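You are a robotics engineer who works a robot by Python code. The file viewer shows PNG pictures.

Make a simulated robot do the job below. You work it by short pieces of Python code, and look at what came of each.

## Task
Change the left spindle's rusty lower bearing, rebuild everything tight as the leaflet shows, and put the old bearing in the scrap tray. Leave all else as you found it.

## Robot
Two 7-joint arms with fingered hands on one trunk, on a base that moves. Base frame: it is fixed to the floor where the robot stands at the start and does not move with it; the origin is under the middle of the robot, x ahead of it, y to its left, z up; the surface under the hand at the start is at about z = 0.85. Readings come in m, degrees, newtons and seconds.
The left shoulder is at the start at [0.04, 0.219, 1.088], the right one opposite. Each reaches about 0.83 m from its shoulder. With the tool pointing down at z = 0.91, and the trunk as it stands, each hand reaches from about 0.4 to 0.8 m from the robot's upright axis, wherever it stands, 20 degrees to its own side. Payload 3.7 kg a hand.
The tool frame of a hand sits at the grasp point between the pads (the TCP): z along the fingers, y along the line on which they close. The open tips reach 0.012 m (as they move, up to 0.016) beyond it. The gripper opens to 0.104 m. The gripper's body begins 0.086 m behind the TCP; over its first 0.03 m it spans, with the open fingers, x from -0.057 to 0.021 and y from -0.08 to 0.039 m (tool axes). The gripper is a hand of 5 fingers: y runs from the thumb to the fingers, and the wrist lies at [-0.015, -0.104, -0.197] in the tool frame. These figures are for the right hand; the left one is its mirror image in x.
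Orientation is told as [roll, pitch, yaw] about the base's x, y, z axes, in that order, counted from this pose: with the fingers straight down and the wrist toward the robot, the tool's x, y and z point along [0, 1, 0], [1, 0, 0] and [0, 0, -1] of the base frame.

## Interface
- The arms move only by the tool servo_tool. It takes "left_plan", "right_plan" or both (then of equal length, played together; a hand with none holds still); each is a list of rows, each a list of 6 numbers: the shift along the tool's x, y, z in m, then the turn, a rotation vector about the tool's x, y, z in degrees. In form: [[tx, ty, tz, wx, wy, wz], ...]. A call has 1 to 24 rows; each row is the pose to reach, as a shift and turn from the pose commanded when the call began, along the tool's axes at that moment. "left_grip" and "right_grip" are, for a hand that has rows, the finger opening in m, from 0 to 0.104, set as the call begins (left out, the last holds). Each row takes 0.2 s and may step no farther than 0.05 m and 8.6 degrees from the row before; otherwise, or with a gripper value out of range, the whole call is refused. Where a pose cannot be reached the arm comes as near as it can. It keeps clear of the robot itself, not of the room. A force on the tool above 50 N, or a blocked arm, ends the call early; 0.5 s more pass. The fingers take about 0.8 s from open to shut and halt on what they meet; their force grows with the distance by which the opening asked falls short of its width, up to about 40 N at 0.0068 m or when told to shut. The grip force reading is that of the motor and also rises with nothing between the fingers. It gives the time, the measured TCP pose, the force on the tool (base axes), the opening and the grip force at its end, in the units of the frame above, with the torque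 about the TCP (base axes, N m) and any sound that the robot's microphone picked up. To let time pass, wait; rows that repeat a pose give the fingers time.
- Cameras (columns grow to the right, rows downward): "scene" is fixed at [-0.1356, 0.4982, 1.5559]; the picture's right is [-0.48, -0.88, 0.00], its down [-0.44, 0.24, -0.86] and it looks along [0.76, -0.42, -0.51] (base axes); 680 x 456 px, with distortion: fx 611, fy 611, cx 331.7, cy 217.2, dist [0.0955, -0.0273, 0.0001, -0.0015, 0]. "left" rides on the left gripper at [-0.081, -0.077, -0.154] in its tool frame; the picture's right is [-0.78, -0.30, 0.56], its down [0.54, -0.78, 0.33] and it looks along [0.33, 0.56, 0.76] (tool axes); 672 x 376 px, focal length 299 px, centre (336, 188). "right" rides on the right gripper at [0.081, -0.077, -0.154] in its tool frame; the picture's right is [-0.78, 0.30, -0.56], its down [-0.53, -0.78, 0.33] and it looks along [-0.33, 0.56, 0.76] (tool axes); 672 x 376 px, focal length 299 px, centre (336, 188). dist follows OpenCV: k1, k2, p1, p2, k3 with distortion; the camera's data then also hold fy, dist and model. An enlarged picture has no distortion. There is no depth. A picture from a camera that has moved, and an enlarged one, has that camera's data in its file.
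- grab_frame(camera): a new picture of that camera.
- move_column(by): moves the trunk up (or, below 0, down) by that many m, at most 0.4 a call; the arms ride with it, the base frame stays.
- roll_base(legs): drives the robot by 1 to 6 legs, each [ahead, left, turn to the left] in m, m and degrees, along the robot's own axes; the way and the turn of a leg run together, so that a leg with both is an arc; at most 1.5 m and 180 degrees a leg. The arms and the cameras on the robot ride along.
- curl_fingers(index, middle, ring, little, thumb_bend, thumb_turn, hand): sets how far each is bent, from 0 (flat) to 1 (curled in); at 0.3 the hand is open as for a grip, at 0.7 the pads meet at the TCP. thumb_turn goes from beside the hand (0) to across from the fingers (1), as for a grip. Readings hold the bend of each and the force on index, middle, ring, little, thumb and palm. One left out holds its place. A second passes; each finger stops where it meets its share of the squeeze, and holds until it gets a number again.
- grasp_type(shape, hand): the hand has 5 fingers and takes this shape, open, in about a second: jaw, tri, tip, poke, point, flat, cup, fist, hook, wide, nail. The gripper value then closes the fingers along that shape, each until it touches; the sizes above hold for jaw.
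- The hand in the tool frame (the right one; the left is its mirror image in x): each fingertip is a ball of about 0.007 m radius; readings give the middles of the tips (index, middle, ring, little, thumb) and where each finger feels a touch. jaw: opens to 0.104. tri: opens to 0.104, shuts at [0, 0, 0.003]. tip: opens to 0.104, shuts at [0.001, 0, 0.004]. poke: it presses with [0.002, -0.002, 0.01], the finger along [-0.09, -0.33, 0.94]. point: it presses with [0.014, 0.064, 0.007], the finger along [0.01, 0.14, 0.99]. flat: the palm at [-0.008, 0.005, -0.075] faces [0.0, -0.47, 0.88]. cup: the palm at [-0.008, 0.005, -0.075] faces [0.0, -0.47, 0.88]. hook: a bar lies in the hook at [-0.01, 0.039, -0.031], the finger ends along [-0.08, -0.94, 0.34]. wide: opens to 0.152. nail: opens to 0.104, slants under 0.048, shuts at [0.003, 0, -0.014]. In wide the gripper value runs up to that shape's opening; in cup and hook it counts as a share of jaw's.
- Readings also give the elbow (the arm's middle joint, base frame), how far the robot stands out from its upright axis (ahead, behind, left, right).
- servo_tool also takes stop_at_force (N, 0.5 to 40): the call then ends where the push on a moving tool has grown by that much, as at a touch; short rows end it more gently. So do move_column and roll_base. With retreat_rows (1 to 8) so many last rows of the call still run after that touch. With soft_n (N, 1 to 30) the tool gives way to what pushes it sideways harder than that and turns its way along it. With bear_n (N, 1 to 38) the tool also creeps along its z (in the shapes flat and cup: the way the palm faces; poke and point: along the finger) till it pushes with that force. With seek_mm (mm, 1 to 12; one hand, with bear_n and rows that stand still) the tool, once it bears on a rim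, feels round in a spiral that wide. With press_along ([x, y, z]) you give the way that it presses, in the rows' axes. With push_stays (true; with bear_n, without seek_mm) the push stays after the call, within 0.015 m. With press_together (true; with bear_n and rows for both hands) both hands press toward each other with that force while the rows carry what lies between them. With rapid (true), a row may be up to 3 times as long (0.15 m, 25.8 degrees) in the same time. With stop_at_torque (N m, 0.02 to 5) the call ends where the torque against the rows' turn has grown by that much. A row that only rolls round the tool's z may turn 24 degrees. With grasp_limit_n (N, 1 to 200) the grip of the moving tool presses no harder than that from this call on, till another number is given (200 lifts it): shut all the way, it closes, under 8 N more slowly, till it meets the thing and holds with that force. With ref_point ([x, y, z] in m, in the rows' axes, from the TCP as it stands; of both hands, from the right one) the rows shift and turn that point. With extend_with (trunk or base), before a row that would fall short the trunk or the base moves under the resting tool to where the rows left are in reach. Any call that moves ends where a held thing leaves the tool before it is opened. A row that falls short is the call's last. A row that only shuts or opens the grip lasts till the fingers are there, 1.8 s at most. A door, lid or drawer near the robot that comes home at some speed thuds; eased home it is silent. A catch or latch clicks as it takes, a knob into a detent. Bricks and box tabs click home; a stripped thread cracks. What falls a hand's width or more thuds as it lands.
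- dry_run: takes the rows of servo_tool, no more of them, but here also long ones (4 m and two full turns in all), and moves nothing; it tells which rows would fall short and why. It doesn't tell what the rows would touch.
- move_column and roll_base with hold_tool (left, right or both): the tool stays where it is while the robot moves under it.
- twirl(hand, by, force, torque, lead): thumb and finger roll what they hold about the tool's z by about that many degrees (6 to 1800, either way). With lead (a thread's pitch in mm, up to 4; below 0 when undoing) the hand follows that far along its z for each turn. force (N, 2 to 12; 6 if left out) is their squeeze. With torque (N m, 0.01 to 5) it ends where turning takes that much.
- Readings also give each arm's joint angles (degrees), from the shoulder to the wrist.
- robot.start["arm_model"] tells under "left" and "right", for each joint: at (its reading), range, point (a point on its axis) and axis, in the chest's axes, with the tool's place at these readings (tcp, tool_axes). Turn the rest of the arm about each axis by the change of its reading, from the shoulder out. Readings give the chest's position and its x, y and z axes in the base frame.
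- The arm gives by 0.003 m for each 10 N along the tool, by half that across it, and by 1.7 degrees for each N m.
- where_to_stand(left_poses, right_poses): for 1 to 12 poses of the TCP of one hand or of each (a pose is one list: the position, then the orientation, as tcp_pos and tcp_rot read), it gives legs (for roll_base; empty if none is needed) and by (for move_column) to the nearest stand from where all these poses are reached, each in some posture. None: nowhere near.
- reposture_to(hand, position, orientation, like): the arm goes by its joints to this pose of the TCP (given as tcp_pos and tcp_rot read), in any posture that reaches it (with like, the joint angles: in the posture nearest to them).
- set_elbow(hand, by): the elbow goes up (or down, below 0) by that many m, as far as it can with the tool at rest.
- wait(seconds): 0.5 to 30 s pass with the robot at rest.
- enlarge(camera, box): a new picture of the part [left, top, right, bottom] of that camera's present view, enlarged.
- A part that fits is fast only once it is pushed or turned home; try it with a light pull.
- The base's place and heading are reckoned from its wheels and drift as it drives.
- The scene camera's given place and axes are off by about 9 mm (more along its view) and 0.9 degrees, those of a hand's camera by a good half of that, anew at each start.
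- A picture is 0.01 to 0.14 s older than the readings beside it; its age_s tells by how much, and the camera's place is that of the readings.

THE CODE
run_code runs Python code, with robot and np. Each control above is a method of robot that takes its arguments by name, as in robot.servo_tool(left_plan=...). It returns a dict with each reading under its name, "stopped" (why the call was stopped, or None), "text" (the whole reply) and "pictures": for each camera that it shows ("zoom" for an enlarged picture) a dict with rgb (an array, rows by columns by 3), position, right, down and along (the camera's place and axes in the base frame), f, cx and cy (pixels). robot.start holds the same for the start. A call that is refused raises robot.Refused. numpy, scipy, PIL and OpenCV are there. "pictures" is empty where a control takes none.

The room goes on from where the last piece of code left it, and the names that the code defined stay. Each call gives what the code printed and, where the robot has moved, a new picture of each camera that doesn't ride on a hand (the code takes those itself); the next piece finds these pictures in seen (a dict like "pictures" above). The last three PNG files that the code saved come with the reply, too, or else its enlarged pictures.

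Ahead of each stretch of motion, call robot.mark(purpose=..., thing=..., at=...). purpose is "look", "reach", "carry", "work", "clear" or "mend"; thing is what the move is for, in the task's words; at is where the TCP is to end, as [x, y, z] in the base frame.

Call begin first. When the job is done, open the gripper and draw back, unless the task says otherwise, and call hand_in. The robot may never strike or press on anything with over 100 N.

Request:
begin()

```text
The code runs in /workdir/runs/start0.
time_s: 0.0
left_tcp_pos: [0.4951, 0.173, 1.1778]
left_tcp_rot: [-0.1, 0.1, 0.1]
left_wrist_force: [-0.3, -0.5, 0.2]
left_torque: [0.0, 0.01, -0.03]
left_opening: 0.1036
left_grasp_force: 0.1
left_shape: jaw
left_bend: [0.3, 0.3, 0.3, 0.3, 0.3, 0.97]
left_finger forces: [0.1, 0.0, 0.1, 0.1, 0.0, 0.0]
left_fingertips: [[-0.0061, 0.0582, 0.0026], [0.0118, 0.0589, 0.0041], [0.028, 0.0604, -0.0004], [0.0435, 0.0566, -0.0188], [-0.0004, -0.0592, 0.0015]]
left_joint angles: [108.2, 34.8, -58.3, 91.9, 74.4, -110.4, 50.0]
left_elbow: [0.2943, 0.3839, 1.1803]
right_tcp_pos: [0.5448, -0.2257, 1.1487]
right_tcp_rot: [0.0, 0.1, 0.0]
right_wrist_force: [-0.5, 0.5, -0.2]
right_torque: [-0.03, -0.01, -0.02]
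right_opening: 0.1036
right_grasp_force: 0.0
right_shape: jaw
right_bend: [0.3, 0.3, 0.3, 0.3, 0.3, 0.97]
right_finger forces: [0.0, 0.0, 0.0, 0.0, 0.0, 0.0]
right_fingertips: [[0.0052, 0.0576, 0.0025], [-0.0114, 0.0585, 0.0039], [-0.0284, 0.0588, 0.0005], [-0.0431, 0.0573, -0.0194], [-0.0002, -0.0586, 0.0024]]
right_joint angles: [119.1, 43.1, -83.9, 85.4, -95.8, 90.1, -138.0]
right_elbow: [0.2543, -0.4211, 1.2093]
trunk travel left (down, up): [-0.325, 0.146]
robot x, y, heading: [-0.0003, -0.0043, 0.0]
stands out: [0.622, 0.386, 0.464, 0.491]
chest position: [0.0016, -0.0002, 1.0869]
chest axes: [[1.0, 0.0, -0.0021], [0.0, 1.0, 0.0002], [0.0021, -0.0002, 1.0]]
at 0 s; pictures: scene
```

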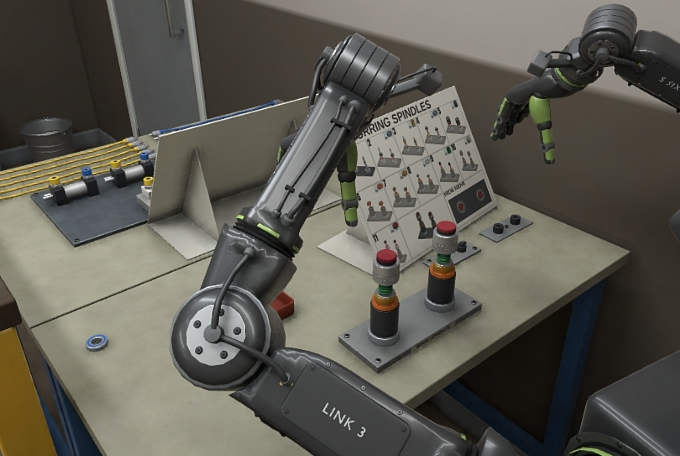

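```python
from PIL import Image
import cv2
def save(p,name):
    Image.fromarray(np.asarray(p['rgb']).astype(np.uint8)).save(name)
print(robot.start.keys())
print(robot.start['arm_model'])
r=robot.grab_frame(camera='left'); L0=r['pictures']['left']; save(L0,'l0.png'); print({k:v for k,v in L0.items() if k!='rgb'})
r=robot.grab_frame(camera='right'); R0=r['pictures']['right']; save(R0,'r0.png'); print({k:v for k,v in R0.items() if k!='rgb'})
r=robot.enlarge(camera='scene',box=[340,80,510,270]); Z=r['pictures']['zoom']; save(Z,'z0.png'); print({k:v for k,v in Z.items() if k!='rgb'}, Z['rgb'].shape)
S0=robot.start['pictures']['scene'];print({k:v for k,v in S0.items() if k!='rgb'})
```

```text
dict_keys(['stopped', 'text', 'time_s', 'left_tcp_pos', 'left_tcp_rot', 'left_wrist_force', 'left_torque', 'left_opening', 'left_grasp_force', 'left_shape', 'left_bend', 'left_finger forces', 'left_fingertips', 'left_joint angles', 'left_elbow', 'right_tcp_pos', 'right_tcp_rot', 'right_wrist_force', 'right_torque', 'right_opening', 'right_grasp_force', 'right_shape', 'right_bend', 'right_finger forces', 'right_fingertips', 'right_joint angles', 'right_elbow', 'trunk travel left (down, up)', 'robot x, y, heading', 'stands out', 'chest position', 'chest axes', 'pictures', 'arm_model'])
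{'left': {'at': [108.2, 34.81, -58.29, 91.93, 74.36, -110.43, 50.01], 'range': [[-66.0, 170.0], [-23.0, 147.0], [-147.0, 147.0], [2.0, 144.0], [-164.0, 164.0], [-115.0, 115.0], [-172.0, 172.0]], 'point': [[0.0377, 0.1509, 0.0006], [0.0377, 0.2194, 0.0006], [0.1119, 0.2737, 0.0252], [0.2909, 0.3865, 0.0955], [0.3319, 0.3303, 0.1613], [0.3855, 0.1875, 0.2893], [0.4187, 0.1875, 0.2454]], 'axis': [[0.0, -1.0, 0.0002], [-0.3143, 0.0002, 0.9493], [-0.7794, -0.571, -0.2579], [0.5523, -0.4318, -0.7132], [-0.2694, 0.7171, -0.6428], [-0.6108, -0.6433, -0.4616], [-0.6037, 0.0012, 0.7972]], 'slides': [False, False, False, False, False, False, False], 'tcp': [0.4904, 0.1722, 0.0923], 'tool_axes': [[0.0001, 1.0, -0.0014], [1.0, -0.0001, 0.0023], [0.0023, -0.0014, -1.0]]}, 'right': {'at': [119.11, 43.07, -83.93, 85.36, -95.83, 90.15, -138.02], 'range': [[-66.0, 170.0], [-23.0, 147.0], [-147.0, 147.0], [2.0, 144.0], [-164.0, 164.0], [-115.0, 115.0], [-172.0, 172.0]], 'point': [[0.0377, -0.1504, 0.0007], [0.0377, -0.2189, 0.0007], [0.0984, -0.2839, 0.0347], [0.2507, -0.4209, 0.1224], [0.3179, -0.373, 0.1711], [0.4355, -0.2399, 0.2609], [0.4688, -0.2399, 0.2171]], 'axis': [[0.0, -1.0, 0.0002], [0.4883, -0.0002, -0.8726], [0.6375, -0.6828, 0.3569], [-0.5486, -0.0771, 0.8325], [0.5907, 0.6689, 0.4512], [-0.5328, 0.7433, -0.4044], [0.6044, -0.0002, -0.7967]], 'slides': [False, False, False, False, False, False, False], 'tcp': [0.5406, -0.2249, 0.064], 'tool_axes': [[0.0001, 1.0, -0.0002], [1.0, -0.0001, 0.0032], [0.0032, -0.0002, -1.0]]}}
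{'position': array([0.4183, 0.0921, 1.3315]), 'right': array([-0.2979, -0.7766, -0.5551]), 'down': array([-0.7776,  0.5347, -0.3307]), 'along': array([ 0.5536,  0.3332, -0.7632]), 'f': 299.4, 'cx': 336.0, 'cy': 188.0, 'age_s': 0.047}
{'position': array([ 0.4677, -0.1456,  1.301 ]), 'right': array([ 0.2979, -0.7757,  0.5563]), 'down': array([-0.7764, -0.5359, -0.3316]), 'along': array([ 0.5554, -0.3331, -0.762 ]), 'f': 299.4, 'cx': 336.0, 'cy': 188.0, 'age_s': 0.013}
{'position': array([-0.1356,  0.4982,  1.5559]), 'right': array([-0.4817, -0.8763,  0.    ]), 'down': array([-0.4436,  0.2439, -0.8624]), 'along': array([ 0.7557, -0.4155, -0.5062]), 'f': 1470.2, 'cx': 116.9, 'cy': 328.5, 'age_s': 0.08} (455, 680, 3)
{'position': array([-0.1356,  0.4982,  1.5559]), 'right': array([-0.4817, -0.8763,  0.    ]), 'down': array([-0.4436,  0.2439, -0.8624]), 'along': array([ 0.7557, -0.4155, -0.5062]), 'f': 611.0, 'cx': 331.7, 'cy': 217.2, 'fy': 611.0, 'dist': array([ 0.0955, -0.0273,  0.0001, -0.0015,  0.    ]), 'model': 'radial', 'age_s': 0.08}
at 0 s; pictures: l0.png, r0.png, z0.png
```

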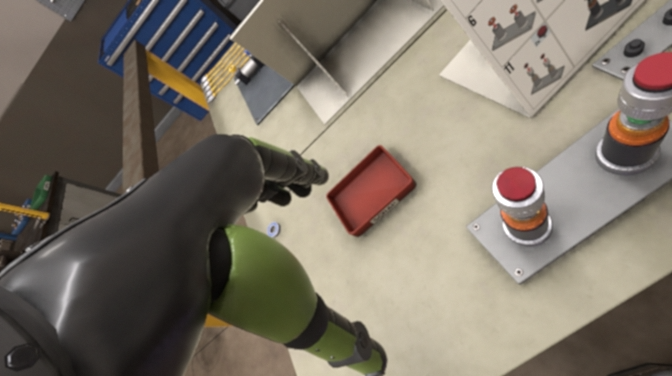

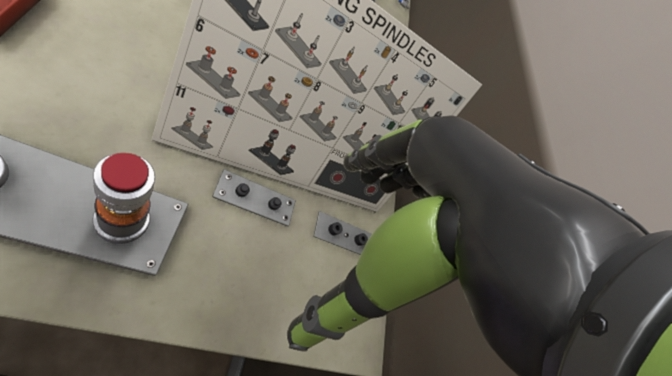

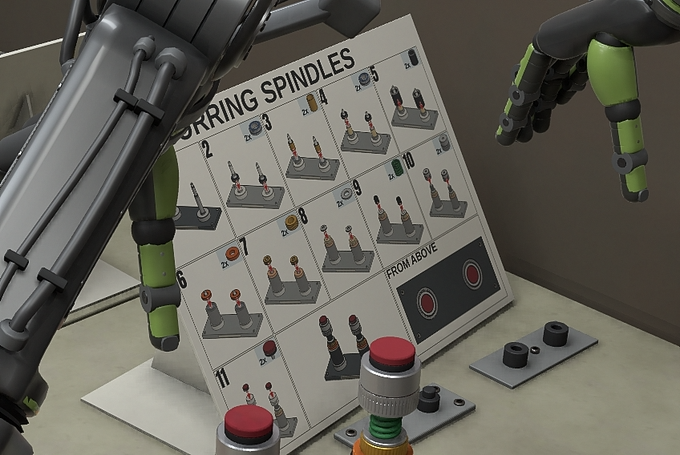

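```python
def zoom(cam,box,name=None):
    r=robot.enlarge(camera=cam,box=box); Z=r['pictures']['zoom']
    if name: save(Z,name)
    return Z
Za=zoom('scene',[360,95,470,169],'a.png')
Zb=zoom('scene',[350,150,460,224],'b.png')
Zc=zoom('scene',[340,205,490,375],'c.png')
```

```text
at 0 s; pictures: a.png, b.png, c.png
```

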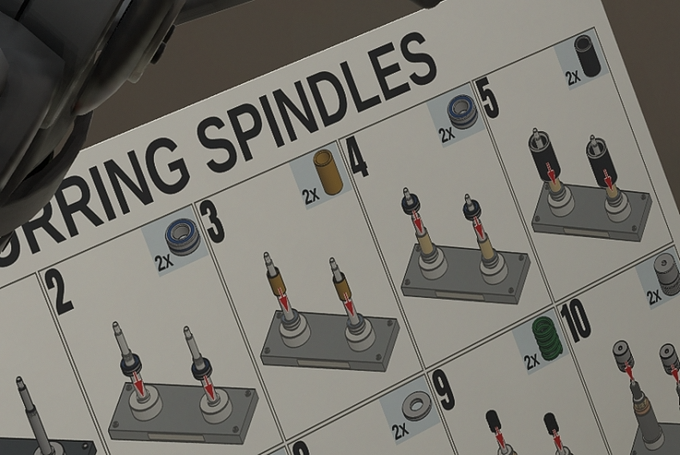

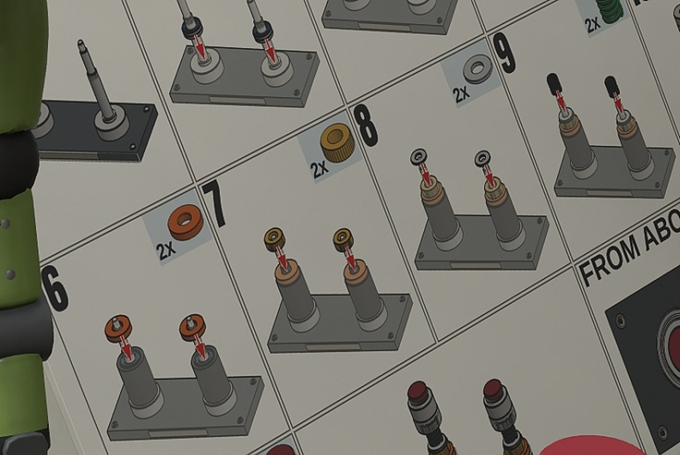

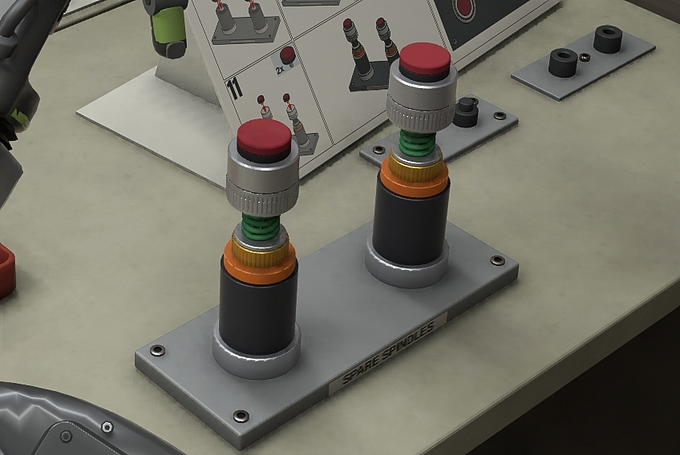

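```python
Za=zoom('right',[200,0,370,95],'a.png')
Zb=zoom('right',[160,40,330,150],'b.png')
Zc=zoom('right',[300,40,470,150],'c.png')
```

```text
at 0 s; pictures: a.png, b.png, c.png
```

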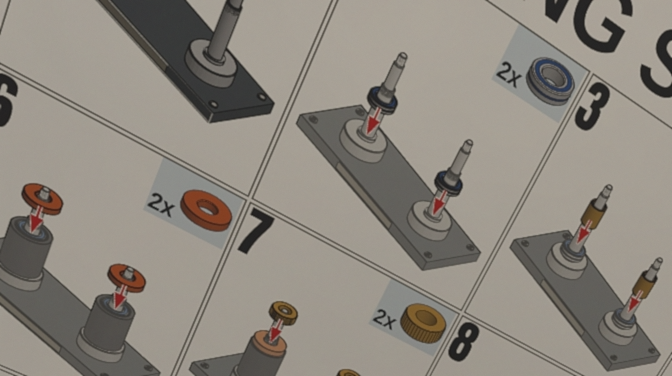

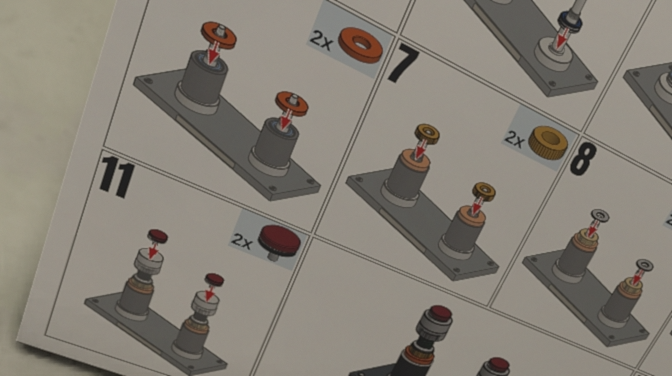

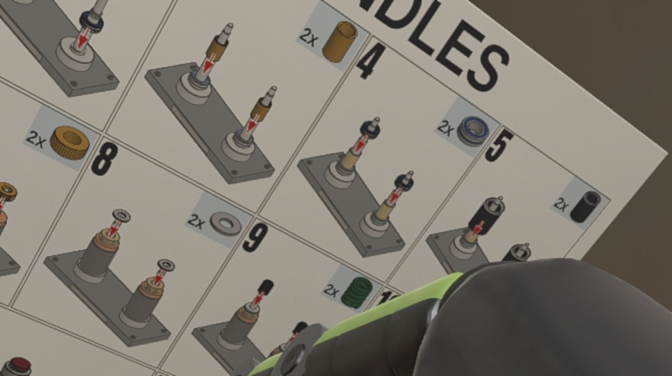

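```python
Za=zoom('scene',[345,240,425,350],'a.png')
Zb=zoom('scene',[420,130,490,200],'b.png')
Zc=zoom('scene',[365,200,445,262],'c.png')
```

```text
at 0 s; pictures: a.png, b.png, c.png
```

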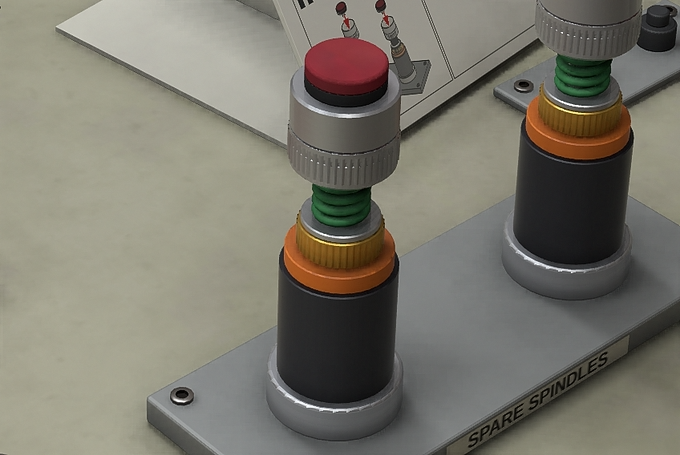

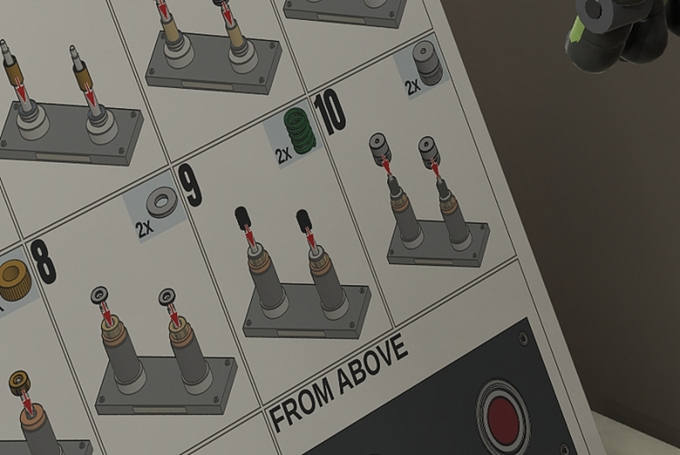

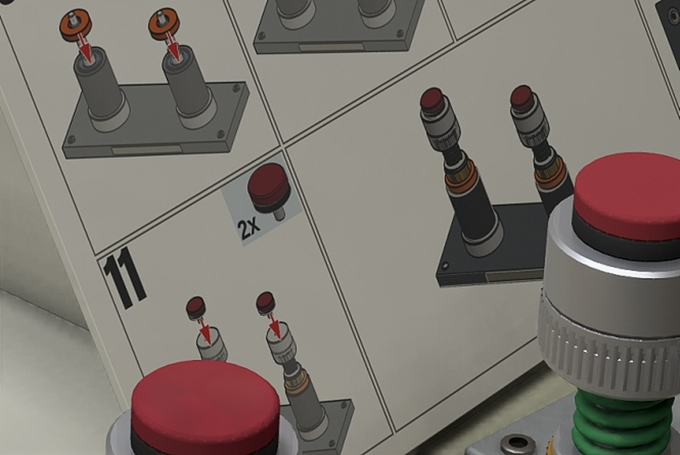

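```python
Za=zoom('scene',[60,315,140,370],'a.png')
Zb=zoom('scene',[420,200,540,280],'b.png')
Zc=zoom('right',[200,150,390,260],'c.png')
```

```text
at 0 s; pictures: a.png, b.png, c.png
```

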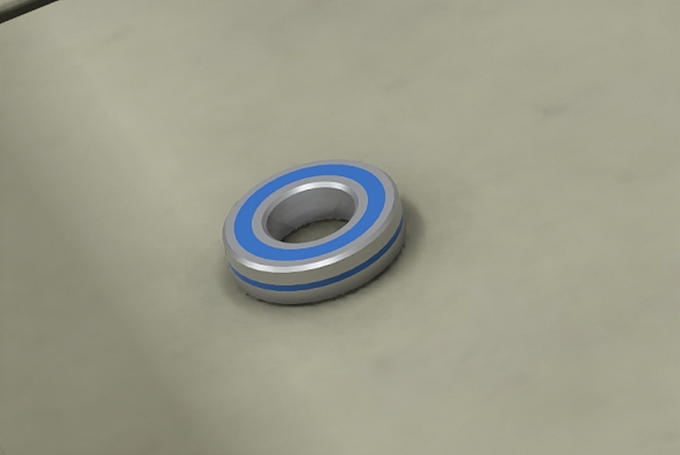

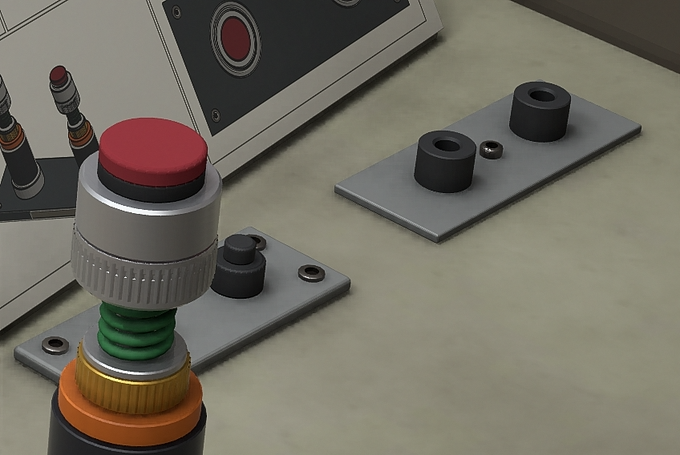

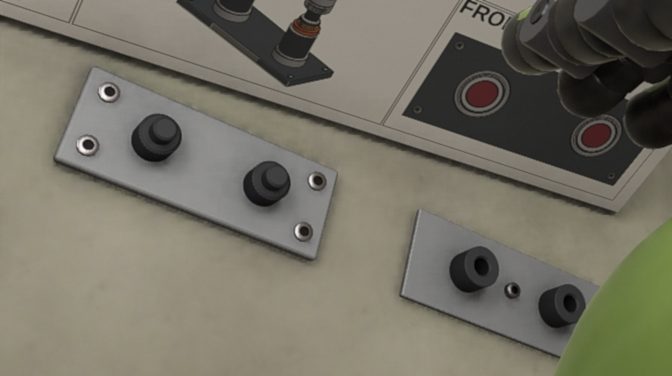

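```python
Za=zoom('left',[440,150,610,290],'a.png')
Zb=zoom('left',[240,130,440,250],'b.png')
Zc=zoom('right',[40,135,220,280],'c.png')
```

```text
at 0 s; pictures: a.png, b.png, c.png
```

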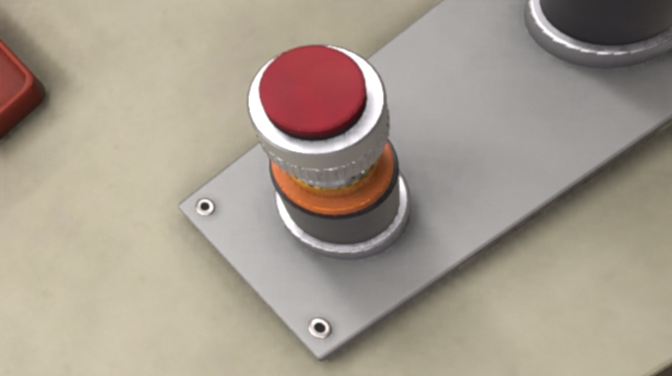

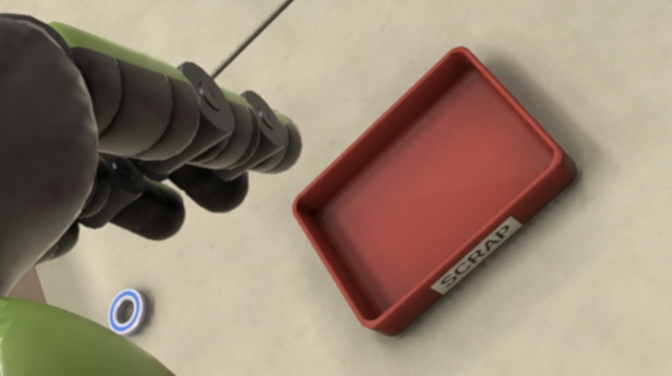

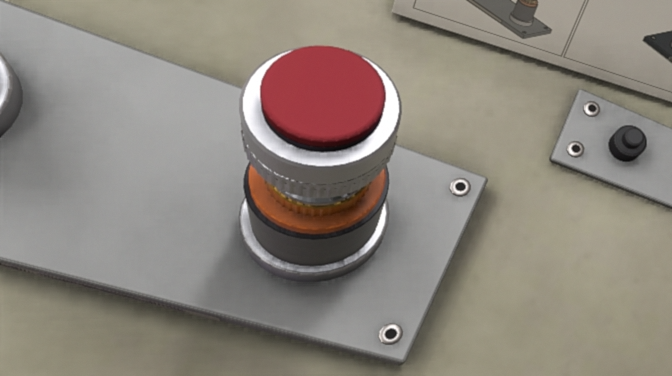

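```python
from scipy.spatial.transform import Rotation as Rot
from scipy.optimize import least_squares
np.set_printoptions(precision=4,suppress=True,linewidth=160)
def camR(p): 
    M=np.array([p['right'],p['down'],p['along']]).T
    U,S,Vt=np.linalg.svd(M); return U@Vt
def ray(p,u,v):
    if 'dist' in p and p['dist'] is not None:
        K=np.array([[p['f'],0,p['cx']],[0,p.get('fy',p['f']),p['cy']],[0,0,1.]])
        x,y=cv2.undistortPoints(np.array([[[u,v]]],float),K,np.array(p['dist'],float))[0,0]
    else: x,y=(u-p['cx'])/p['f'],(v-p['cy'])/p['f']
    d=camR(p)@np.array([x,y,1.]); return np.array(p['position'],float),d/np.linalg.norm(d)
def proj(p,X):
    X=np.atleast_2d(X); Y=(X-p['position'])@camR(p)
    if 'dist' in p and p['dist'] is not None:
        K=np.array([[p['f'],0,p['cx']],[0,p.get('fy',p['f']),p['cy']],[0,0,1.]])
        return cv2.projectPoints(Y,np.zeros(3),np.zeros(3),K,np.array(p['dist'],float))[0][:,0]
    return np.c_[p['cx']+p['f']*Y[:,0]/Y[:,2],p['cy']+p['f']*Y[:,1]/Y[:,2]]
def tri(obs):
    A=np.zeros((3,3));b=np.zeros(3);rs=[]
    for p,u,v in obs:
        o,d=ray(p,u,v);M=np.eye(3)-np.outer(d,d);A+=M;b+=M@o;rs.append((o,M))
    X=np.linalg.solve(A,b); return X,[round(float(np.linalg.norm(M@(X-o))),4) for o,M in rs]
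def onz(p,u,v,z):
    o,d=ray(p,u,v); return o+d*(z-o[2])/d[2]
ZS=zoom('scene',[340,205,490,375]); ZL=zoom('left',[440,150,610,290]); ZR=zoom('right',[40,135,220,280])
print('capL',tri([(ZS,264,133),(ZL,312,88)]))
print('capR',tri([(ZS,426,55),(ZR,322,92),(L0,657,72)]))
print('screw far-left',tri([(ZS,157,350),(ZL,205,206)]))
print('screw near-left',tri([(ZS,241,415.5),(ZL,320,327)]))
print('screw near-right',tri([(ZS,497,260),(ZR,391,333)]))
ZB=zoom('scene',[60,315,140,370]); ZLb=zoom('left',[240,130,440,250])
print('bearing',tri([(ZB,312,213),(ZLb,125,312)]))
ZP=zoom('scene',[420,200,540,280]); ZRp=zoom('right',[200,150,390,260])
print('peg2',tri([(ZP,240,242),(ZRp,276,176)]))
print('sock1',tri([(ZP,447,145),(ZRp,482,265)]))
print('sock2',tri([(ZP,542,95),(ZRp,570,302)]))
print('sockplate corner',tri([(ZP,335,187),(ZRp,419,209)]),tri([(ZP,438,238),(ZRp,401,294)]))
for n,(u,v) in dict(a=(460,47),b=(293,207),c=(370,325),d=(565,155)).items(): print('tray',n,onz(ZLb,u,v,0.875))
for uv in [(30,328),(95,455),(378,403),(630,251),(495,194)]: print('table',onz(S0,*uv,0.85))
for uv in [(318,247),(398,275),(497,208)]: print('leaflet',onz(S0,*uv,0.85))
```

```text
capL (array([0.5229, 0.0464, 1.0238]), [0.0071, 0.0071])
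capR (array([ 0.5539, -0.0903,  1.0223]), [0.0115, 0.0101, 0.0042])
screw far-left (array([0.5493, 0.1024, 0.8645]), [0.009, 0.009])
screw near-left (array([0.473 , 0.0886, 0.8649]), [0.0085, 0.0085])
screw near-right (array([ 0.5248, -0.1485,  0.858 ]), [0.0108, 0.0108])
bearing (array([0.7468, 0.4652, 0.8664]), [0.012, 0.012])
peg2 (array([ 0.6852, -0.2523,  0.8654]), [0.0108, 0.0108])
sock1 (array([ 0.7134, -0.3796,  0.8528]), [0.01, 0.01])
sock2 (array([ 0.7272, -0.4432,  0.8491]), [0.0093, 0.0093])
sockplate corner (array([ 0.7285, -0.3381,  0.8391]), [0.0106, 0.0106]) (array([ 0.6807, -0.3478,  0.8379]), [0.0104, 0.0104])
tray a [0.7748 0.1743 0.875 ]
tray b [0.7466 0.3178 0.875 ]
tray c [0.6463 0.2963 0.875 ]
tray d [0.6724 0.1522 0.875 ]
table [0.8386 0.5514 0.85  ]
table [0.516  0.5045 0.85  ]
table [0.4041 0.1224 0.85  ]
table [ 0.5036 -0.5514  0.85  ]
table [ 0.8248 -0.4818  0.85  ]
leaflet [0.8235 0.0039 0.85  ]
leaflet [ 0.6591 -0.0873  0.85  ]
leaflet [ 0.7699 -0.4389  0.85  ]
at 0 s; pictures: 024_zoom.png, 025_zoom.png, 026_zoom.png
```

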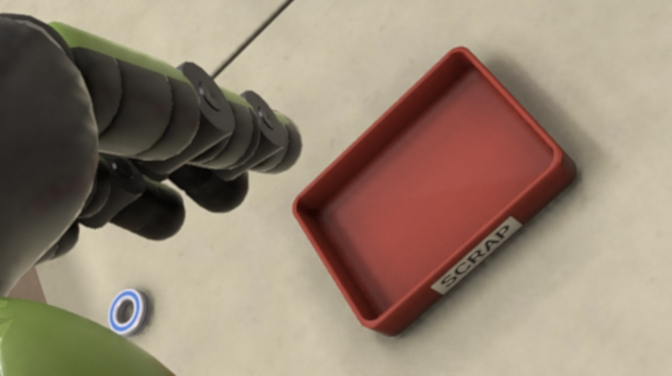

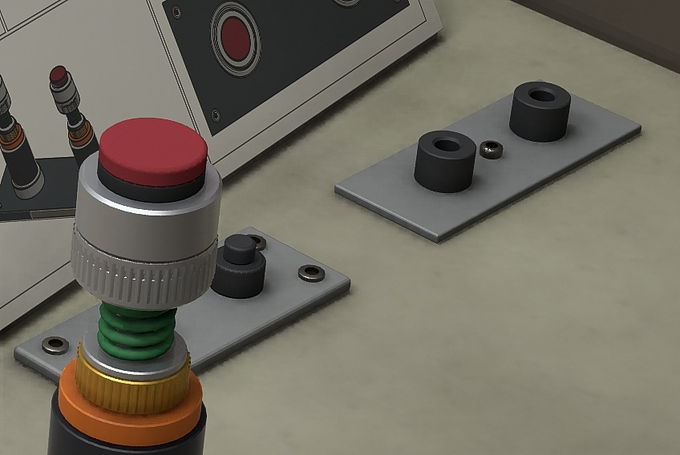

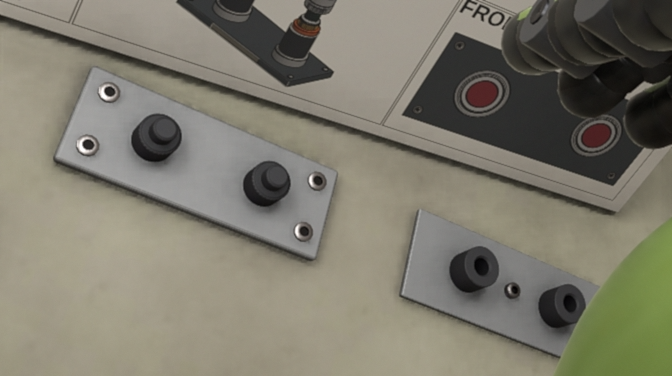

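```python
R0M=np.array([[0,1,0],[1,0,0],[0,0,-1.]]).T
def rpy2R(rpy): return Rot.from_euler('xyz',rpy,degrees=True).as_matrix()@R0M
def R2rpy(R): return Rot.from_matrix(R@R0M.T).as_euler('xyz',degrees=True)
def pose(r,h): return np.array(r[h+'_tcp_pos'],float),rpy2R(r[h+'_tcp_rot'])
def tips(r,h):
    p,R=pose(r,h); return p+np.array(r[h+'_fingertips'])@R.T
def overlay(p,pts,name,rad=None,col=(0,255,255)):
    im=np.ascontiguousarray(np.asarray(p['rgb']).astype(np.uint8)).copy()
    for X in pts:
        u,v=proj(p,X)[0]; 
        if abs(u)>5000 or abs(v)>5000: continue
        cv2.circle(im,(int(round(u)),int(round(v))),2,col,-1)
        if rad:
            d=(X-p['position'])@np.array(p['along']); cv2.circle(im,(int(round(u)),int(round(v))),int(rad*p['f']/d),col,1)
    Image.fromarray(im).save(name)
st=robot.start
Z1=zoom('scene',[480,90,600,170]); overlay(Z1,tips(st,'right'),'a.png',0.007)
Z2=zoom('right',[260,130,440,370]); overlay(Z2,tips(st,'right'),'b.png',0.007)
Z3=zoom('left',[240,140,420,376]); overlay(Z3,tips(st,'left'),'c.png',0.007)
```

```text
at 0 s; pictures: a.png, b.png, c.png
```

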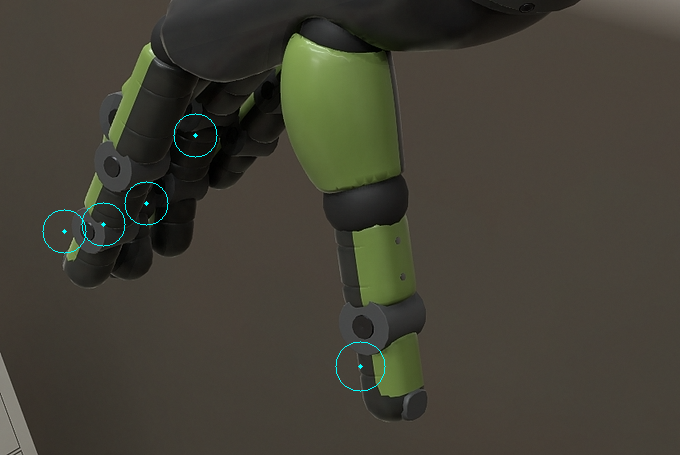

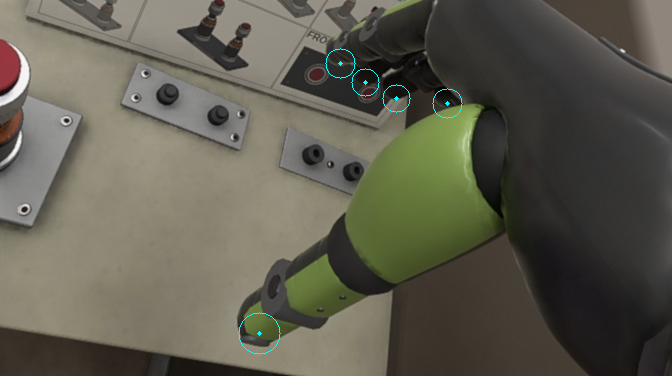

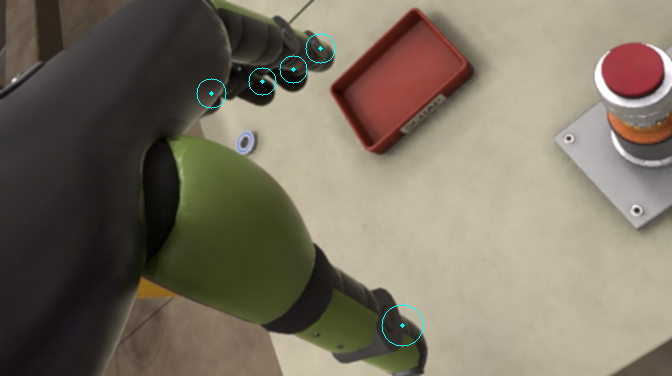

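```python
_zoom0=zoom
def zoom(cam,box,name=None):
    r=robot.enlarge(camera=cam,box=[int(round(b)) for b in box]); Z=r['pictures']['zoom']; Z['cam']=cam
    if name: save(Z,name)
    return Z
def grab(cam,name=None):
    r=robot.grab_frame(camera=cam); Z=r['pictures'][cam]; Z['cam']=cam
    if name: save(Z,name)
    return Z
for p in (S0,ZS,ZB,ZP,Z1): p['cam']='scene'
for p in (L0,ZL,ZLb,Z3): p['cam']='left'
for p in (R0,ZR,ZRp,Z2): p['cam']='right'
CAL={'scene':np.zeros(6),'left':np.zeros(6),'right':np.zeros(6)}
def cor(p,cal=None):
    c=(cal or CAL)[p['cam']]; R=camR(p); q=dict(p)
    q['position']=np.array(p['position'])+R@c[:3]; R2=R@Rot.from_rotvec(c[3:]).as_matrix()
    q['right'],q['down'],q['along']=R2.T; return q
tR=tips(st,'right'); tL=tips(st,'left')
OBS=[(ZS,264,133,'capL',2),(ZL,312,88,'capL',2),(ZS,426,55,'capR',2),(ZR,322,92,'capR',2),
(ZS,157,350,'sFL',1.5),(ZL,205,206,'sFL',1.5),(ZS,241,415.5,'sNL',1.5),(ZL,320,327,'sNL',1.5),(ZS,497,260,'sNR',1.5),(ZR,391,333,'sNR',1.5),
(ZB,312,213,'brg',3),(ZLb,125,312,'brg',2),(ZP,240,242,'peg2',2),(ZRp,276,176,'peg2',2),(ZP,447,145,'sock1',2),(ZRp,482,265,'sock1',2),(ZP,542,95,'sock2',2),(ZRp,570,302,'sock2',2),
(ZP,335,187,'sp1',2),(ZRp,419,209,'sp1',2),(ZP,438,238,'sp2',2),(ZRp,401,294,'sp2',2),(ZP,311,272,'ps1',2),(ZRp,303,231,'ps1',2),(ZP,55,345,'ps2',2),(ZRp,87,145,'ps2',2),
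(Z1,88,264,tR[0],4),(Z1,172,234,tR[2],4),(Z1,388,396,tR[4],4),(Z2,260,321,tR[4],4),(Z2,343,49,tR[0],4),
(Z3,401,356,tL[4],4),(Z3,318,56,tL[0],3),(Z3,291,75,tL[1],3),(Z3,259,89,tL[2],3)]
PTS={}
def ba(OBS,extra=None,verbose=True):
    names=sorted({o[3] for o in OBS if isinstance(o[3],str)})
    x0=np.r_[CAL['scene'],CAL['left'],CAL['right']]
    for n in names:
        x0=np.r_[x0,PTS[n] if n in PTS else tri([(cor(o[0]),o[1],o[2]) for o in OBS if isinstance(o[3],str) and o[3]==n])[0]]
    def unp(x): return {'scene':x[:6],'left':x[6:12],'right':x[12:18]},{n:x[18+3*i:21+3*i] for i,n in enumerate(names)}
    def f(x):
        cal,P=unp(x); res=[];cache={}
        for p,u,v,n,s in OBS:
            if id(p) not in cache: cache[id(p)]=cor(p,cal)
            X=P[n] if isinstance(n,str) else n
            res+=list((proj(cache[id(p)],X)[0]-[u,v])/s)
        res+=list(cal['scene']/np.r_[.006,.006,.010,[np.radians(.6)]*3])
        for h in('left','right'): res+=list(cal[h]/np.r_[.004,.004,.005,[np.radians(.4)]*3])
        if extra: res+=list(extra(P))
        return np.array(res)
    s=least_squares(f,x0,x_scale=0.01); cal,P=unp(s.x); CAL.update(cal); PTS.update(P)
    cov=np.linalg.inv(s.jac.T@s.jac); sd=np.sqrt(np.diag(cov))
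    if verbose:
        for k,v in cal.items(): print(k,v[:3]*1000,np.degrees(v[3:]))
        for i,n in enumerate(names): print(n,P[n],sd[18+3*i:21+3*i]*1000)
        print('res',np.round(s.fun[:2*len(OBS)],1))
def ex(P): return [(P['capL'][2]-P['capR'][2])/.0005,(P['sFL'][2]-P['sNL'][2])/.0003,(P['sNR'][2]-P['sNL'][2])/.0003,(P['sock1'][2]-P['sock2'][2])/.0003,(P['sp1'][2]-P['sp2'][2])/.0005,(P['ps1'][2]-P['ps2'][2])/.0005]
ba(OBS,ex)
```

```text
scene [-7.4388 -4.7948 -8.6012] [ 0.2696 -0.2627  0.3131]
left [-1.5486 -4.6771  4.2537] [-0.0069  0.7897 -0.3787]
right [ 0.4901  5.2926 -4.9728] [0.1181 0.431  0.8349]
brg [0.7665 0.4728 0.8551] [5.3989 4.4919 5.5829]
capL [0.5302 0.0482 1.029 ] [1.689  1.395  2.4328]
capR [ 0.5583 -0.0886  1.0291] [1.6214 1.5378 2.4118]
peg2 [ 0.6899 -0.2513  0.869 ] [3.4048 2.9007 4.2189]
ps1 [ 0.6782 -0.2777  0.8553] [3.1992 3.0303 4.0736]
ps2 [ 0.6738 -0.1645  0.8556] [3.0096 2.2486 4.0557]
sFL [0.5591 0.1024 0.8642] [2.4036 1.813  3.6959]
sNL [0.4824 0.0883 0.8642] [2.0091 1.8017 3.6842]
sNR [ 0.5291 -0.1442  0.8641] [1.9261 1.9975 3.6763]
sock1 [ 0.7136 -0.3752  0.8615] [4.7    4.8066 5.3004]
sock2 [ 0.7241 -0.4351  0.8615] [4.9653 5.5261 5.3065]
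sp1 [ 0.7312 -0.336   0.8452] [4.3463 4.0108 4.8835]
sp2 [ 0.6821 -0.3445  0.8452] [3.8703 4.0598 4.8736]
res [ -0.7  -0.5   0.4   0.2  -3.   -1.6   0.    1.7  -0.3  -0.3   0.2   0.1  -0.6   0.4   0.4  -0.2  -4.   -1.6   0.5   3.    0.    0.   -0.1  -0.   -1.7  -0.8
   0.3   2.4  -0.4  -0.2   0.1   0.6   0.3   0.1  -0.1  -0.4  -0.8  -0.7  -0.1   1.4  -1.1   0.1   0.7   1.4  -1.   -2.2  -1.    2.3   7.7   6.    0.6 -12.
   1.8  -0.6   1.1  -0.1   0.9  -0.   -0.3  -2.2  -2.2   1.   -0.2  -2.4  -0.4   0.4  -0.7   1.1  -0.8   0.6]
at 0 s; pictures: none, as the robot has not moved
```

```python
OBS[25]=(ZRp,108,91,'ps2',2)
PTS.pop('ps2')
ba(OBS,ex)
ZT=zoom('scene',[360,243,410,300],'a.png'); ZU=zoom('scene',[358,285,408,350],'b.png'); print(ZT['f'],ZU['f'])
ZV=zoom('scene',[372,130,400,180],'c.png')
```

```text
scene [ -8.2316  -2.3515 -12.8194] [ 0.5051 -0.2933  0.7218]
left [-0.1746 -3.8837  4.1759] [ 0.2604  0.3479 -0.3047]
right [-0.6674  4.3877  0.7799] [-0.2016 -0.0687 -0.2404]
brg [0.7705 0.4754 0.8583] [5.4257 4.5001 5.5092]
capL [0.5314 0.049  1.0288] [1.6919 1.3917 2.409 ]
capR [ 0.5556 -0.0899  1.0288] [1.5754 1.52   2.3869]
peg2 [ 0.6842 -0.2466  0.8737] [3.2791 2.7996 4.1018]
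ps1 [ 0.6758 -0.2752  0.856 ] [3.1575 3.0006 4.0639]
ps2 [ 0.6847 -0.164   0.8559] [3.08   2.2423 4.0487]
sFL [0.5616 0.104  0.864 ] [2.4147 1.8169 3.6641]
sNL [0.4846 0.0901 0.864 ] [2.0156 1.8008 3.6522]
sNR [ 0.5265 -0.1448  0.864 ] [1.8908 1.9846 3.6441]
sock1 [ 0.7059 -0.3668  0.8685] [4.4686 4.5794 5.0897]
sock2 [ 0.7163 -0.4256  0.8685] [4.7297 5.2788 5.096 ]
sp1 [ 0.724  -0.3288  0.8513] [4.1677 3.8501 4.7224]
sp2 [ 0.6759 -0.3377  0.8513] [3.7058 3.8995 4.7124]
res [-0.6  0.   0.3 -0.  -0.3 -0.3 -0.   0.2 -0.3 -0.   0.2  0.  -0.6  0.2  0.4 -0.1 -0.3 -0.4 -0.1  0.3  0.2  0.2 -0.6 -0.3  0.3  0.1 -0.  -0.4 -0.  -0.1 -0.1
  0.1 -0.1  0.1  0.2  0.1  0.2  0.  -0.1 -0.3 -0.3 -0.   0.1  0.3  0.   0.2  0.1 -0.2  0.1 -0.1 -0.1 -0.1  1.1 -0.1  0.3  0.3  0.1 -0.4  0.1 -0.6 -0.2  0.7
 -0.2 -2.3 -0.2  0.6 -0.4  1.3 -0.5  0.8]
4889.7 4307.7
at 0 s; pictures: a.png, b.png, c.png
```

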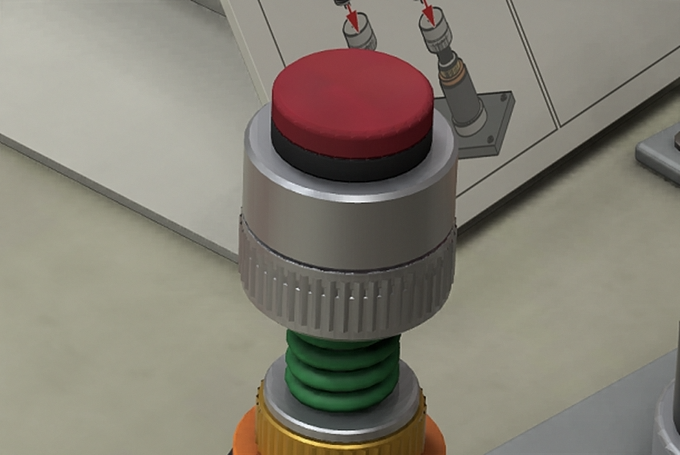

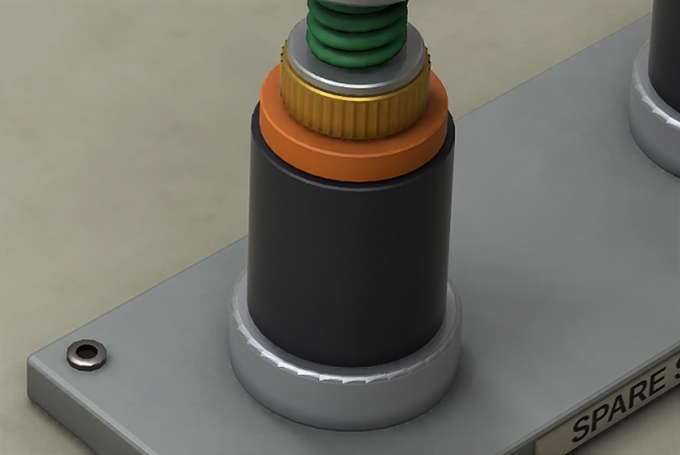

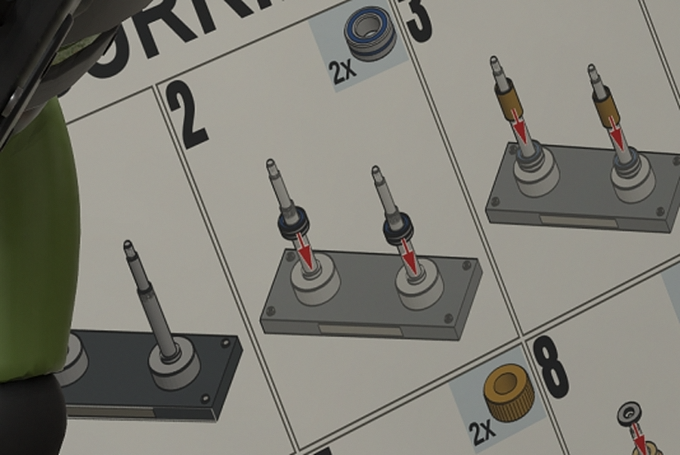

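```python
def circ(c,r,z,n=120):
    t=np.linspace(0,2*np.pi,n); return np.c_[c[0]+r*np.cos(t),c[1]+r*np.sin(t),np.full(n,z)]
def prof(p,c,uL,uR,vfront,z0=0.95):
    q=cor(p)
    def f(x):
        P=proj(q,circ(c,x[0],x[1])); return [np.ptp(P[:,0])-(uR-uL),P[:,1].max()-vfront]
    s=least_squares(f,[0.015,z0],x_scale=.01).x; P=proj(q,circ(c,*s)); return round(s[0]*2000,1),round(s[1],4),round((P[:,0].max()+P[:,0].min()-uL-uR)/2,1)
c=PTS['capL']
for n,a in dict(redtop=(272,434,137),redbot=(272,434,158),blackbot=(272,432,182),silvtop=(244,459,202),silvmid=(241,457,270),silvbot=(239,456,338),springbot=(285,400,412),washtop=(264,419,433),washbot=(263,419,444)).items(): print(n,prof(ZT,c,*a))
for n,a in dict(washtop=(287,424,86),washbot=(287,424,95),nuttop=(280,431,101),nutbot=(280,430,140),orangetop=(260,448,157),orangebot=(260,447,182),sleevetop=(251,455,190),sleevebot=(247,446,367),collartop=(230,463,381),collarbot=(229,461,430)).items(): print(n,prof(ZU,c,*a))
print('bearing',prof(ZB,PTS['brg'],223,404,270),prof(ZB,PTS['brg'],226,406,303),prof(ZB,PTS['brg'],266,358,243))
print('peg',prof(ZP,PTS['peg2'],224,256,251),prof(ZP,PTS['peg2'],215,266,277),prof(ZP,PTS['peg2'],215,265,298))
print('sock',prof(ZP,PTS['sock1'],418,476,160),prof(ZP,PTS['sock1'],415,473,193),prof(ZP,PTS['sock1'],434,461,152))
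for n,(u,v) in dict(a=(460,47),b=(293,207),c=(370,325),d=(565,155)).items(): print('tray',n,onz(cor(ZLb),u,v,0.875))
for uv in [(30,328),(95,455),(378,403),(630,251),(495,194)]: print('table',onz(cor(S0),*uv,0.85))
for uv in [(318,247),(398,275),(497,208)]: print('leaflet',onz(cor(S0),*uv,0.85))
print('peg1',onz(cor(ZRp),165,130,PTS['peg2'][2]))
print('leaf top',tri([(cor(S0),454,86),(cor(R0),481,85)]))
print('leaf bot',tri([(cor(S0),497,207),(cor(R0),375,212)]))
```

```text
redtop (np.float64(32.0), np.float64(1.0287), np.float64(-4.5))
redbot (np.float64(32.1), np.float64(1.0238), np.float64(-5.2))
blackbot (np.float64(31.8), np.float64(1.018), np.float64(-5.1))
silvtop (np.float64(42.7), np.float64(1.017), np.float64(-4.7))
silvmid (np.float64(43.3), np.float64(1.001), np.float64(-4.7))
silvbot (np.float64(43.8), np.float64(0.9846), np.float64(-5.6))
springbot (np.float64(23.5), np.float64(0.9586), np.float64(-4.5))
washtop (np.float64(31.8), np.float64(0.9565), np.float64(-3.8))
washbot (np.float64(32.0), np.float64(0.9538), np.float64(-3.7))
washtop (np.float64(31.9), np.float64(0.9566), np.float64(-3.1))
washbot (np.float64(31.9), np.float64(0.954), np.float64(-3.5))
nuttop (np.float64(35.2), np.float64(0.9535), np.float64(-3.5))
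nutbot (np.float64(35.1), np.float64(0.9422), np.float64(-4.4))
orangetop (np.float64(44.1), np.float64(0.9408), np.float64(-3.6))
orangebot (np.float64(44.0), np.float64(0.9335), np.float64(-4.0))
sleevetop (np.float64(48.0), np.float64(0.9327), np.float64(-3.6))
sleevebot (np.float64(48.1), np.float64(0.8795), np.float64(-3.5))
collartop (np.float64(56.3), np.float64(0.8788), np.float64(-3.5))
collarbot (np.float64(56.5), np.float64(0.8636), np.float64(-3.8))
bearing (np.float64(35.9), np.float64(0.8589), np.float64(-2.0)) (np.float64(35.9), np.float64(0.85), np.float64(4.1)) (np.float64(18.3), np.float64(0.8584), np.float64(0.3))
peg (np.float64(11.6), np.float64(0.8736), np.float64(0.5)) (np.float64(18.5), np.float64(0.8645), np.float64(-2.3)) (np.float64(18.2), np.float64(0.8552), np.float64(-4.1))
sock (np.float64(21.9), np.float64(0.8681), np.float64(-0.1)) (np.float64(22.0), np.float64(0.8533), np.float64(-1.8)) (np.float64(10.2), np.float64(0.8683), np.float64(-0.7))
tray a [0.7797 0.1692 0.875 ]
tray b [0.7508 0.3115 0.875 ]
tray c [0.6511 0.2902 0.875 ]
tray d [0.6777 0.1472 0.875 ]
table [0.8764 0.5685 0.85  ]
table [0.5383 0.5207 0.85  ]
table [0.4192 0.1315 0.85  ]
table [ 0.5158 -0.5498  0.85  ]
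table [ 0.8487 -0.4872  0.85  ]
leaflet [0.8535 0.0062 0.85  ]
leaflet [ 0.6811 -0.0844  0.85  ]
leaflet [ 0.7921 -0.4426  0.85  ]
peg1 [ 0.6742 -0.1927  0.8737]
leaf top (array([ 0.9461, -0.4088,  1.1094]), [0.0012, 0.0012])
leaf bot (array([ 0.7961, -0.4467,  0.8496]), [0.0003, 0.0003])
at 0 s; pictures: none, as the robot has not moved
```

```python
LAST=dict(st)
def rel(h,p,R,r=None):
    p0,R0_=pose(r or LAST,h)
    return list(R0_.T@(np.array(p)-p0))+list(np.degrees(Rot.from_matrix(R0_.T@R).as_rotvec()))
def dry(h,poses):
    rows=[[float(x) for x in rel(h,p,rpy2R(o))] for p,o in poses]
    return robot.dry_run(**{h+'_plan':rows})['text']
for yaw in (0,20,40):
    print('R',yaw,dry('right',[([.531,.049,1.12],[0,0,yaw]),([.531,.049,1.026],[0,0,yaw]),([.531,.049,.95],[0,0,yaw])]))
for yaw in (-20,0,20):
    print('Rs',yaw,dry('right',[([.706,-.367,.95],[0,0,yaw]),([.706,-.367,.877],[0,0,yaw])]))
for yaw in (-40,-20,0,20):
    print('L',yaw,dry('left',[([.531,.049,1.05],[-35,0,yaw]),([.531,.049,.89],[-35,0,yaw])]))
for yaw in (0,20,40,60,80):
    print('Lb',yaw,dry('left',[([.77,.475,.92],[-35,0,yaw]),([.77,.475,.86],[-35,0,yaw])]))
```

```text
R 0 every row is in reach
right fingertips at the last pose, as now bent (base frame): [[0.589, 0.056, 0.948], [0.59, 0.039, 0.947], [0.59, 0.022, 0.951], [0.588, 0.007, 0.97], [0.472, 0.05, 0.949]]
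R 20 every row is in reach
right fingertips at the last pose, as now bent (base frame): [[0.583, 0.075, 0.948], [0.59, 0.059, 0.947], [0.596, 0.043, 0.951], [0.599, 0.029, 0.97], [0.475, 0.029, 0.949]]
R 40 every row is in reach
right fingertips at the last pose, as now bent (base frame): [[0.571, 0.091, 0.948], [0.583, 0.079, 0.947], [0.594, 0.066, 0.951], [0.602, 0.053, 0.97], [0.486, 0.012, 0.949]]
Rs -20 every row is in reach
right fingertips at the last pose, as now bent (base frame): [[0.762, -0.381, 0.875], [0.758, -0.397, 0.874], [0.752, -0.413, 0.878], [0.745, -0.426, 0.897], [0.65, -0.346, 0.876]]
Rs 0 right hand would fall short: row 1 (row 1: joint 7 at its end (1 is at the shoulder); short by 0.005 m and 0.0 degrees; another posture of the arm reaches the last pose; with extend_with the robot looks for a place from which the rows are in reach)
right fingertips at the last pose, as now bent (base frame): [[0.764, -0.36, 0.875], [0.765, -0.377, 0.874], [0.765, -0.394, 0.878], [0.763, -0.409, 0.897], [0.647, -0.366, 0.876]]
Rs 20 right hand would fall short: row 1, 2 (row 1: joint 7 at its end (1 is at the shoulder); short by 0.11 m and 8.0 degrees; another posture of the arm reaches the last pose; with extend_with the robot looks for a place from which the rows are in reach)
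right fingertips at the last pose, as now bent (base frame): [[0.758, -0.341, 0.875], [0.765, -0.357, 0.874], [0.771, -0.373, 0.878], [0.774, -0.387, 0.897], [0.65, -0.387, 0.876]]
L -40 every row is in reach
left fingertips at the last pose, as now bent (base frame): [[0.57, 0.006, 0.891], [0.58, 0.015, 0.88], [0.591, 0.027, 0.874], [0.603, 0.047, 0.881], [0.484, 0.085, 0.888]]
L -20 every row is in reach
left fingertips at the last pose, as now bent (base frame): [[0.582, 0.022, 0.891], [0.588, 0.034, 0.88], [0.594, 0.049, 0.874], [0.599, 0.072, 0.881], [0.474, 0.067, 0.888]]
L 0 every row is in reach
left fingertips at the last pose, as now bent (base frame): [[0.588, 0.041, 0.891], [0.589, 0.055, 0.88], [0.59, 0.071, 0.874], [0.587, 0.094, 0.881], [0.471, 0.047, 0.888]]
L 20 every row is in reach
left fingertips at the last pose, as now bent (base frame): [[0.587, 0.062, 0.891], [0.583, 0.074, 0.88], [0.579, 0.09, 0.874], [0.568, 0.111, 0.881], [0.475, 0.027, 0.888]]
Lb 0 left hand would fall short: row 1, 2 (row 1: the arm is stretched; short by 0.139 m and 10.0 degrees; no clear posture reaches the last pose from here; it does with the base 0.141 m ahead and 0.141 to the left; with extend_with the robot looks for a place from which the rows are in reach)
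left fingertips at the last pose, as now bent (base frame): [[0.828, 0.467, 0.862], [0.829, 0.48, 0.851], [0.83, 0.497, 0.845], [0.827, 0.52, 0.851], [0.711, 0.473, 0.859]]
Lb 20 left hand would fall short: row 1, 2 (row 1: the arm is stretched; short by 0.09 m and 7.0 degrees; no clear posture reaches the last pose from here; it does with the base 0.2 m ahead and 0.0 to the left; with extend_with the robot looks for a place from which the rows are in reach)
left fingertips at the last pose, as now bent (base frame): [[0.827, 0.487, 0.862], [0.823, 0.5, 0.851], [0.819, 0.516, 0.845], [0.808, 0.536, 0.851], [0.715, 0.453, 0.859]]
Lb 40 left hand would fall short: row 1, 2 (row 1: the arm is stretched; short by 0.036 m and 4.0 degrees; no clear posture reaches the last pose from here; it does with the base 0.1 m ahead and 0.0 to the left; with extend_with the robot looks for a place from which the rows are in reach)
left fingertips at the last pose, as now bent (base frame): [[0.819, 0.506, 0.862], [0.811, 0.517, 0.851], [0.801, 0.53, 0.844], [0.784, 0.546, 0.851], [0.725, 0.435, 0.859]]
Lb 60 left hand would fall short: row 2 (row 2: the arm is stretched; short by 0.049 m and 0.0 degrees; no clear posture reaches the last pose from here; it does with the base 0.1 m ahead and 0.0 to the left; with extend_with the robot looks for a place from which the rows are in reach)
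left fingertips at the last pose, as now bent (base frame): [[0.805, 0.521, 0.862], [0.794, 0.528, 0.851], [0.78, 0.537, 0.844], [0.759, 0.546, 0.851], [0.741, 0.422, 0.859]]
Lb 80 left hand would fall short: row 2 (row 2: the arm is stretched; short by 0.049 m and 0.0 degrees; no clear posture reaches the last pose from here; it does with the base 0.1 m ahead and 0.0 to the left; with extend_with the robot looks for a place from which the rows are in reach)
left fingertips at the last pose, as now bent (base frame): [[0.787, 0.53, 0.862], [0.774, 0.533, 0.851], [0.758, 0.537, 0.844], [0.734, 0.538, 0.851], [0.761, 0.415, 0.859]]
at 0 s; pictures: scene
```

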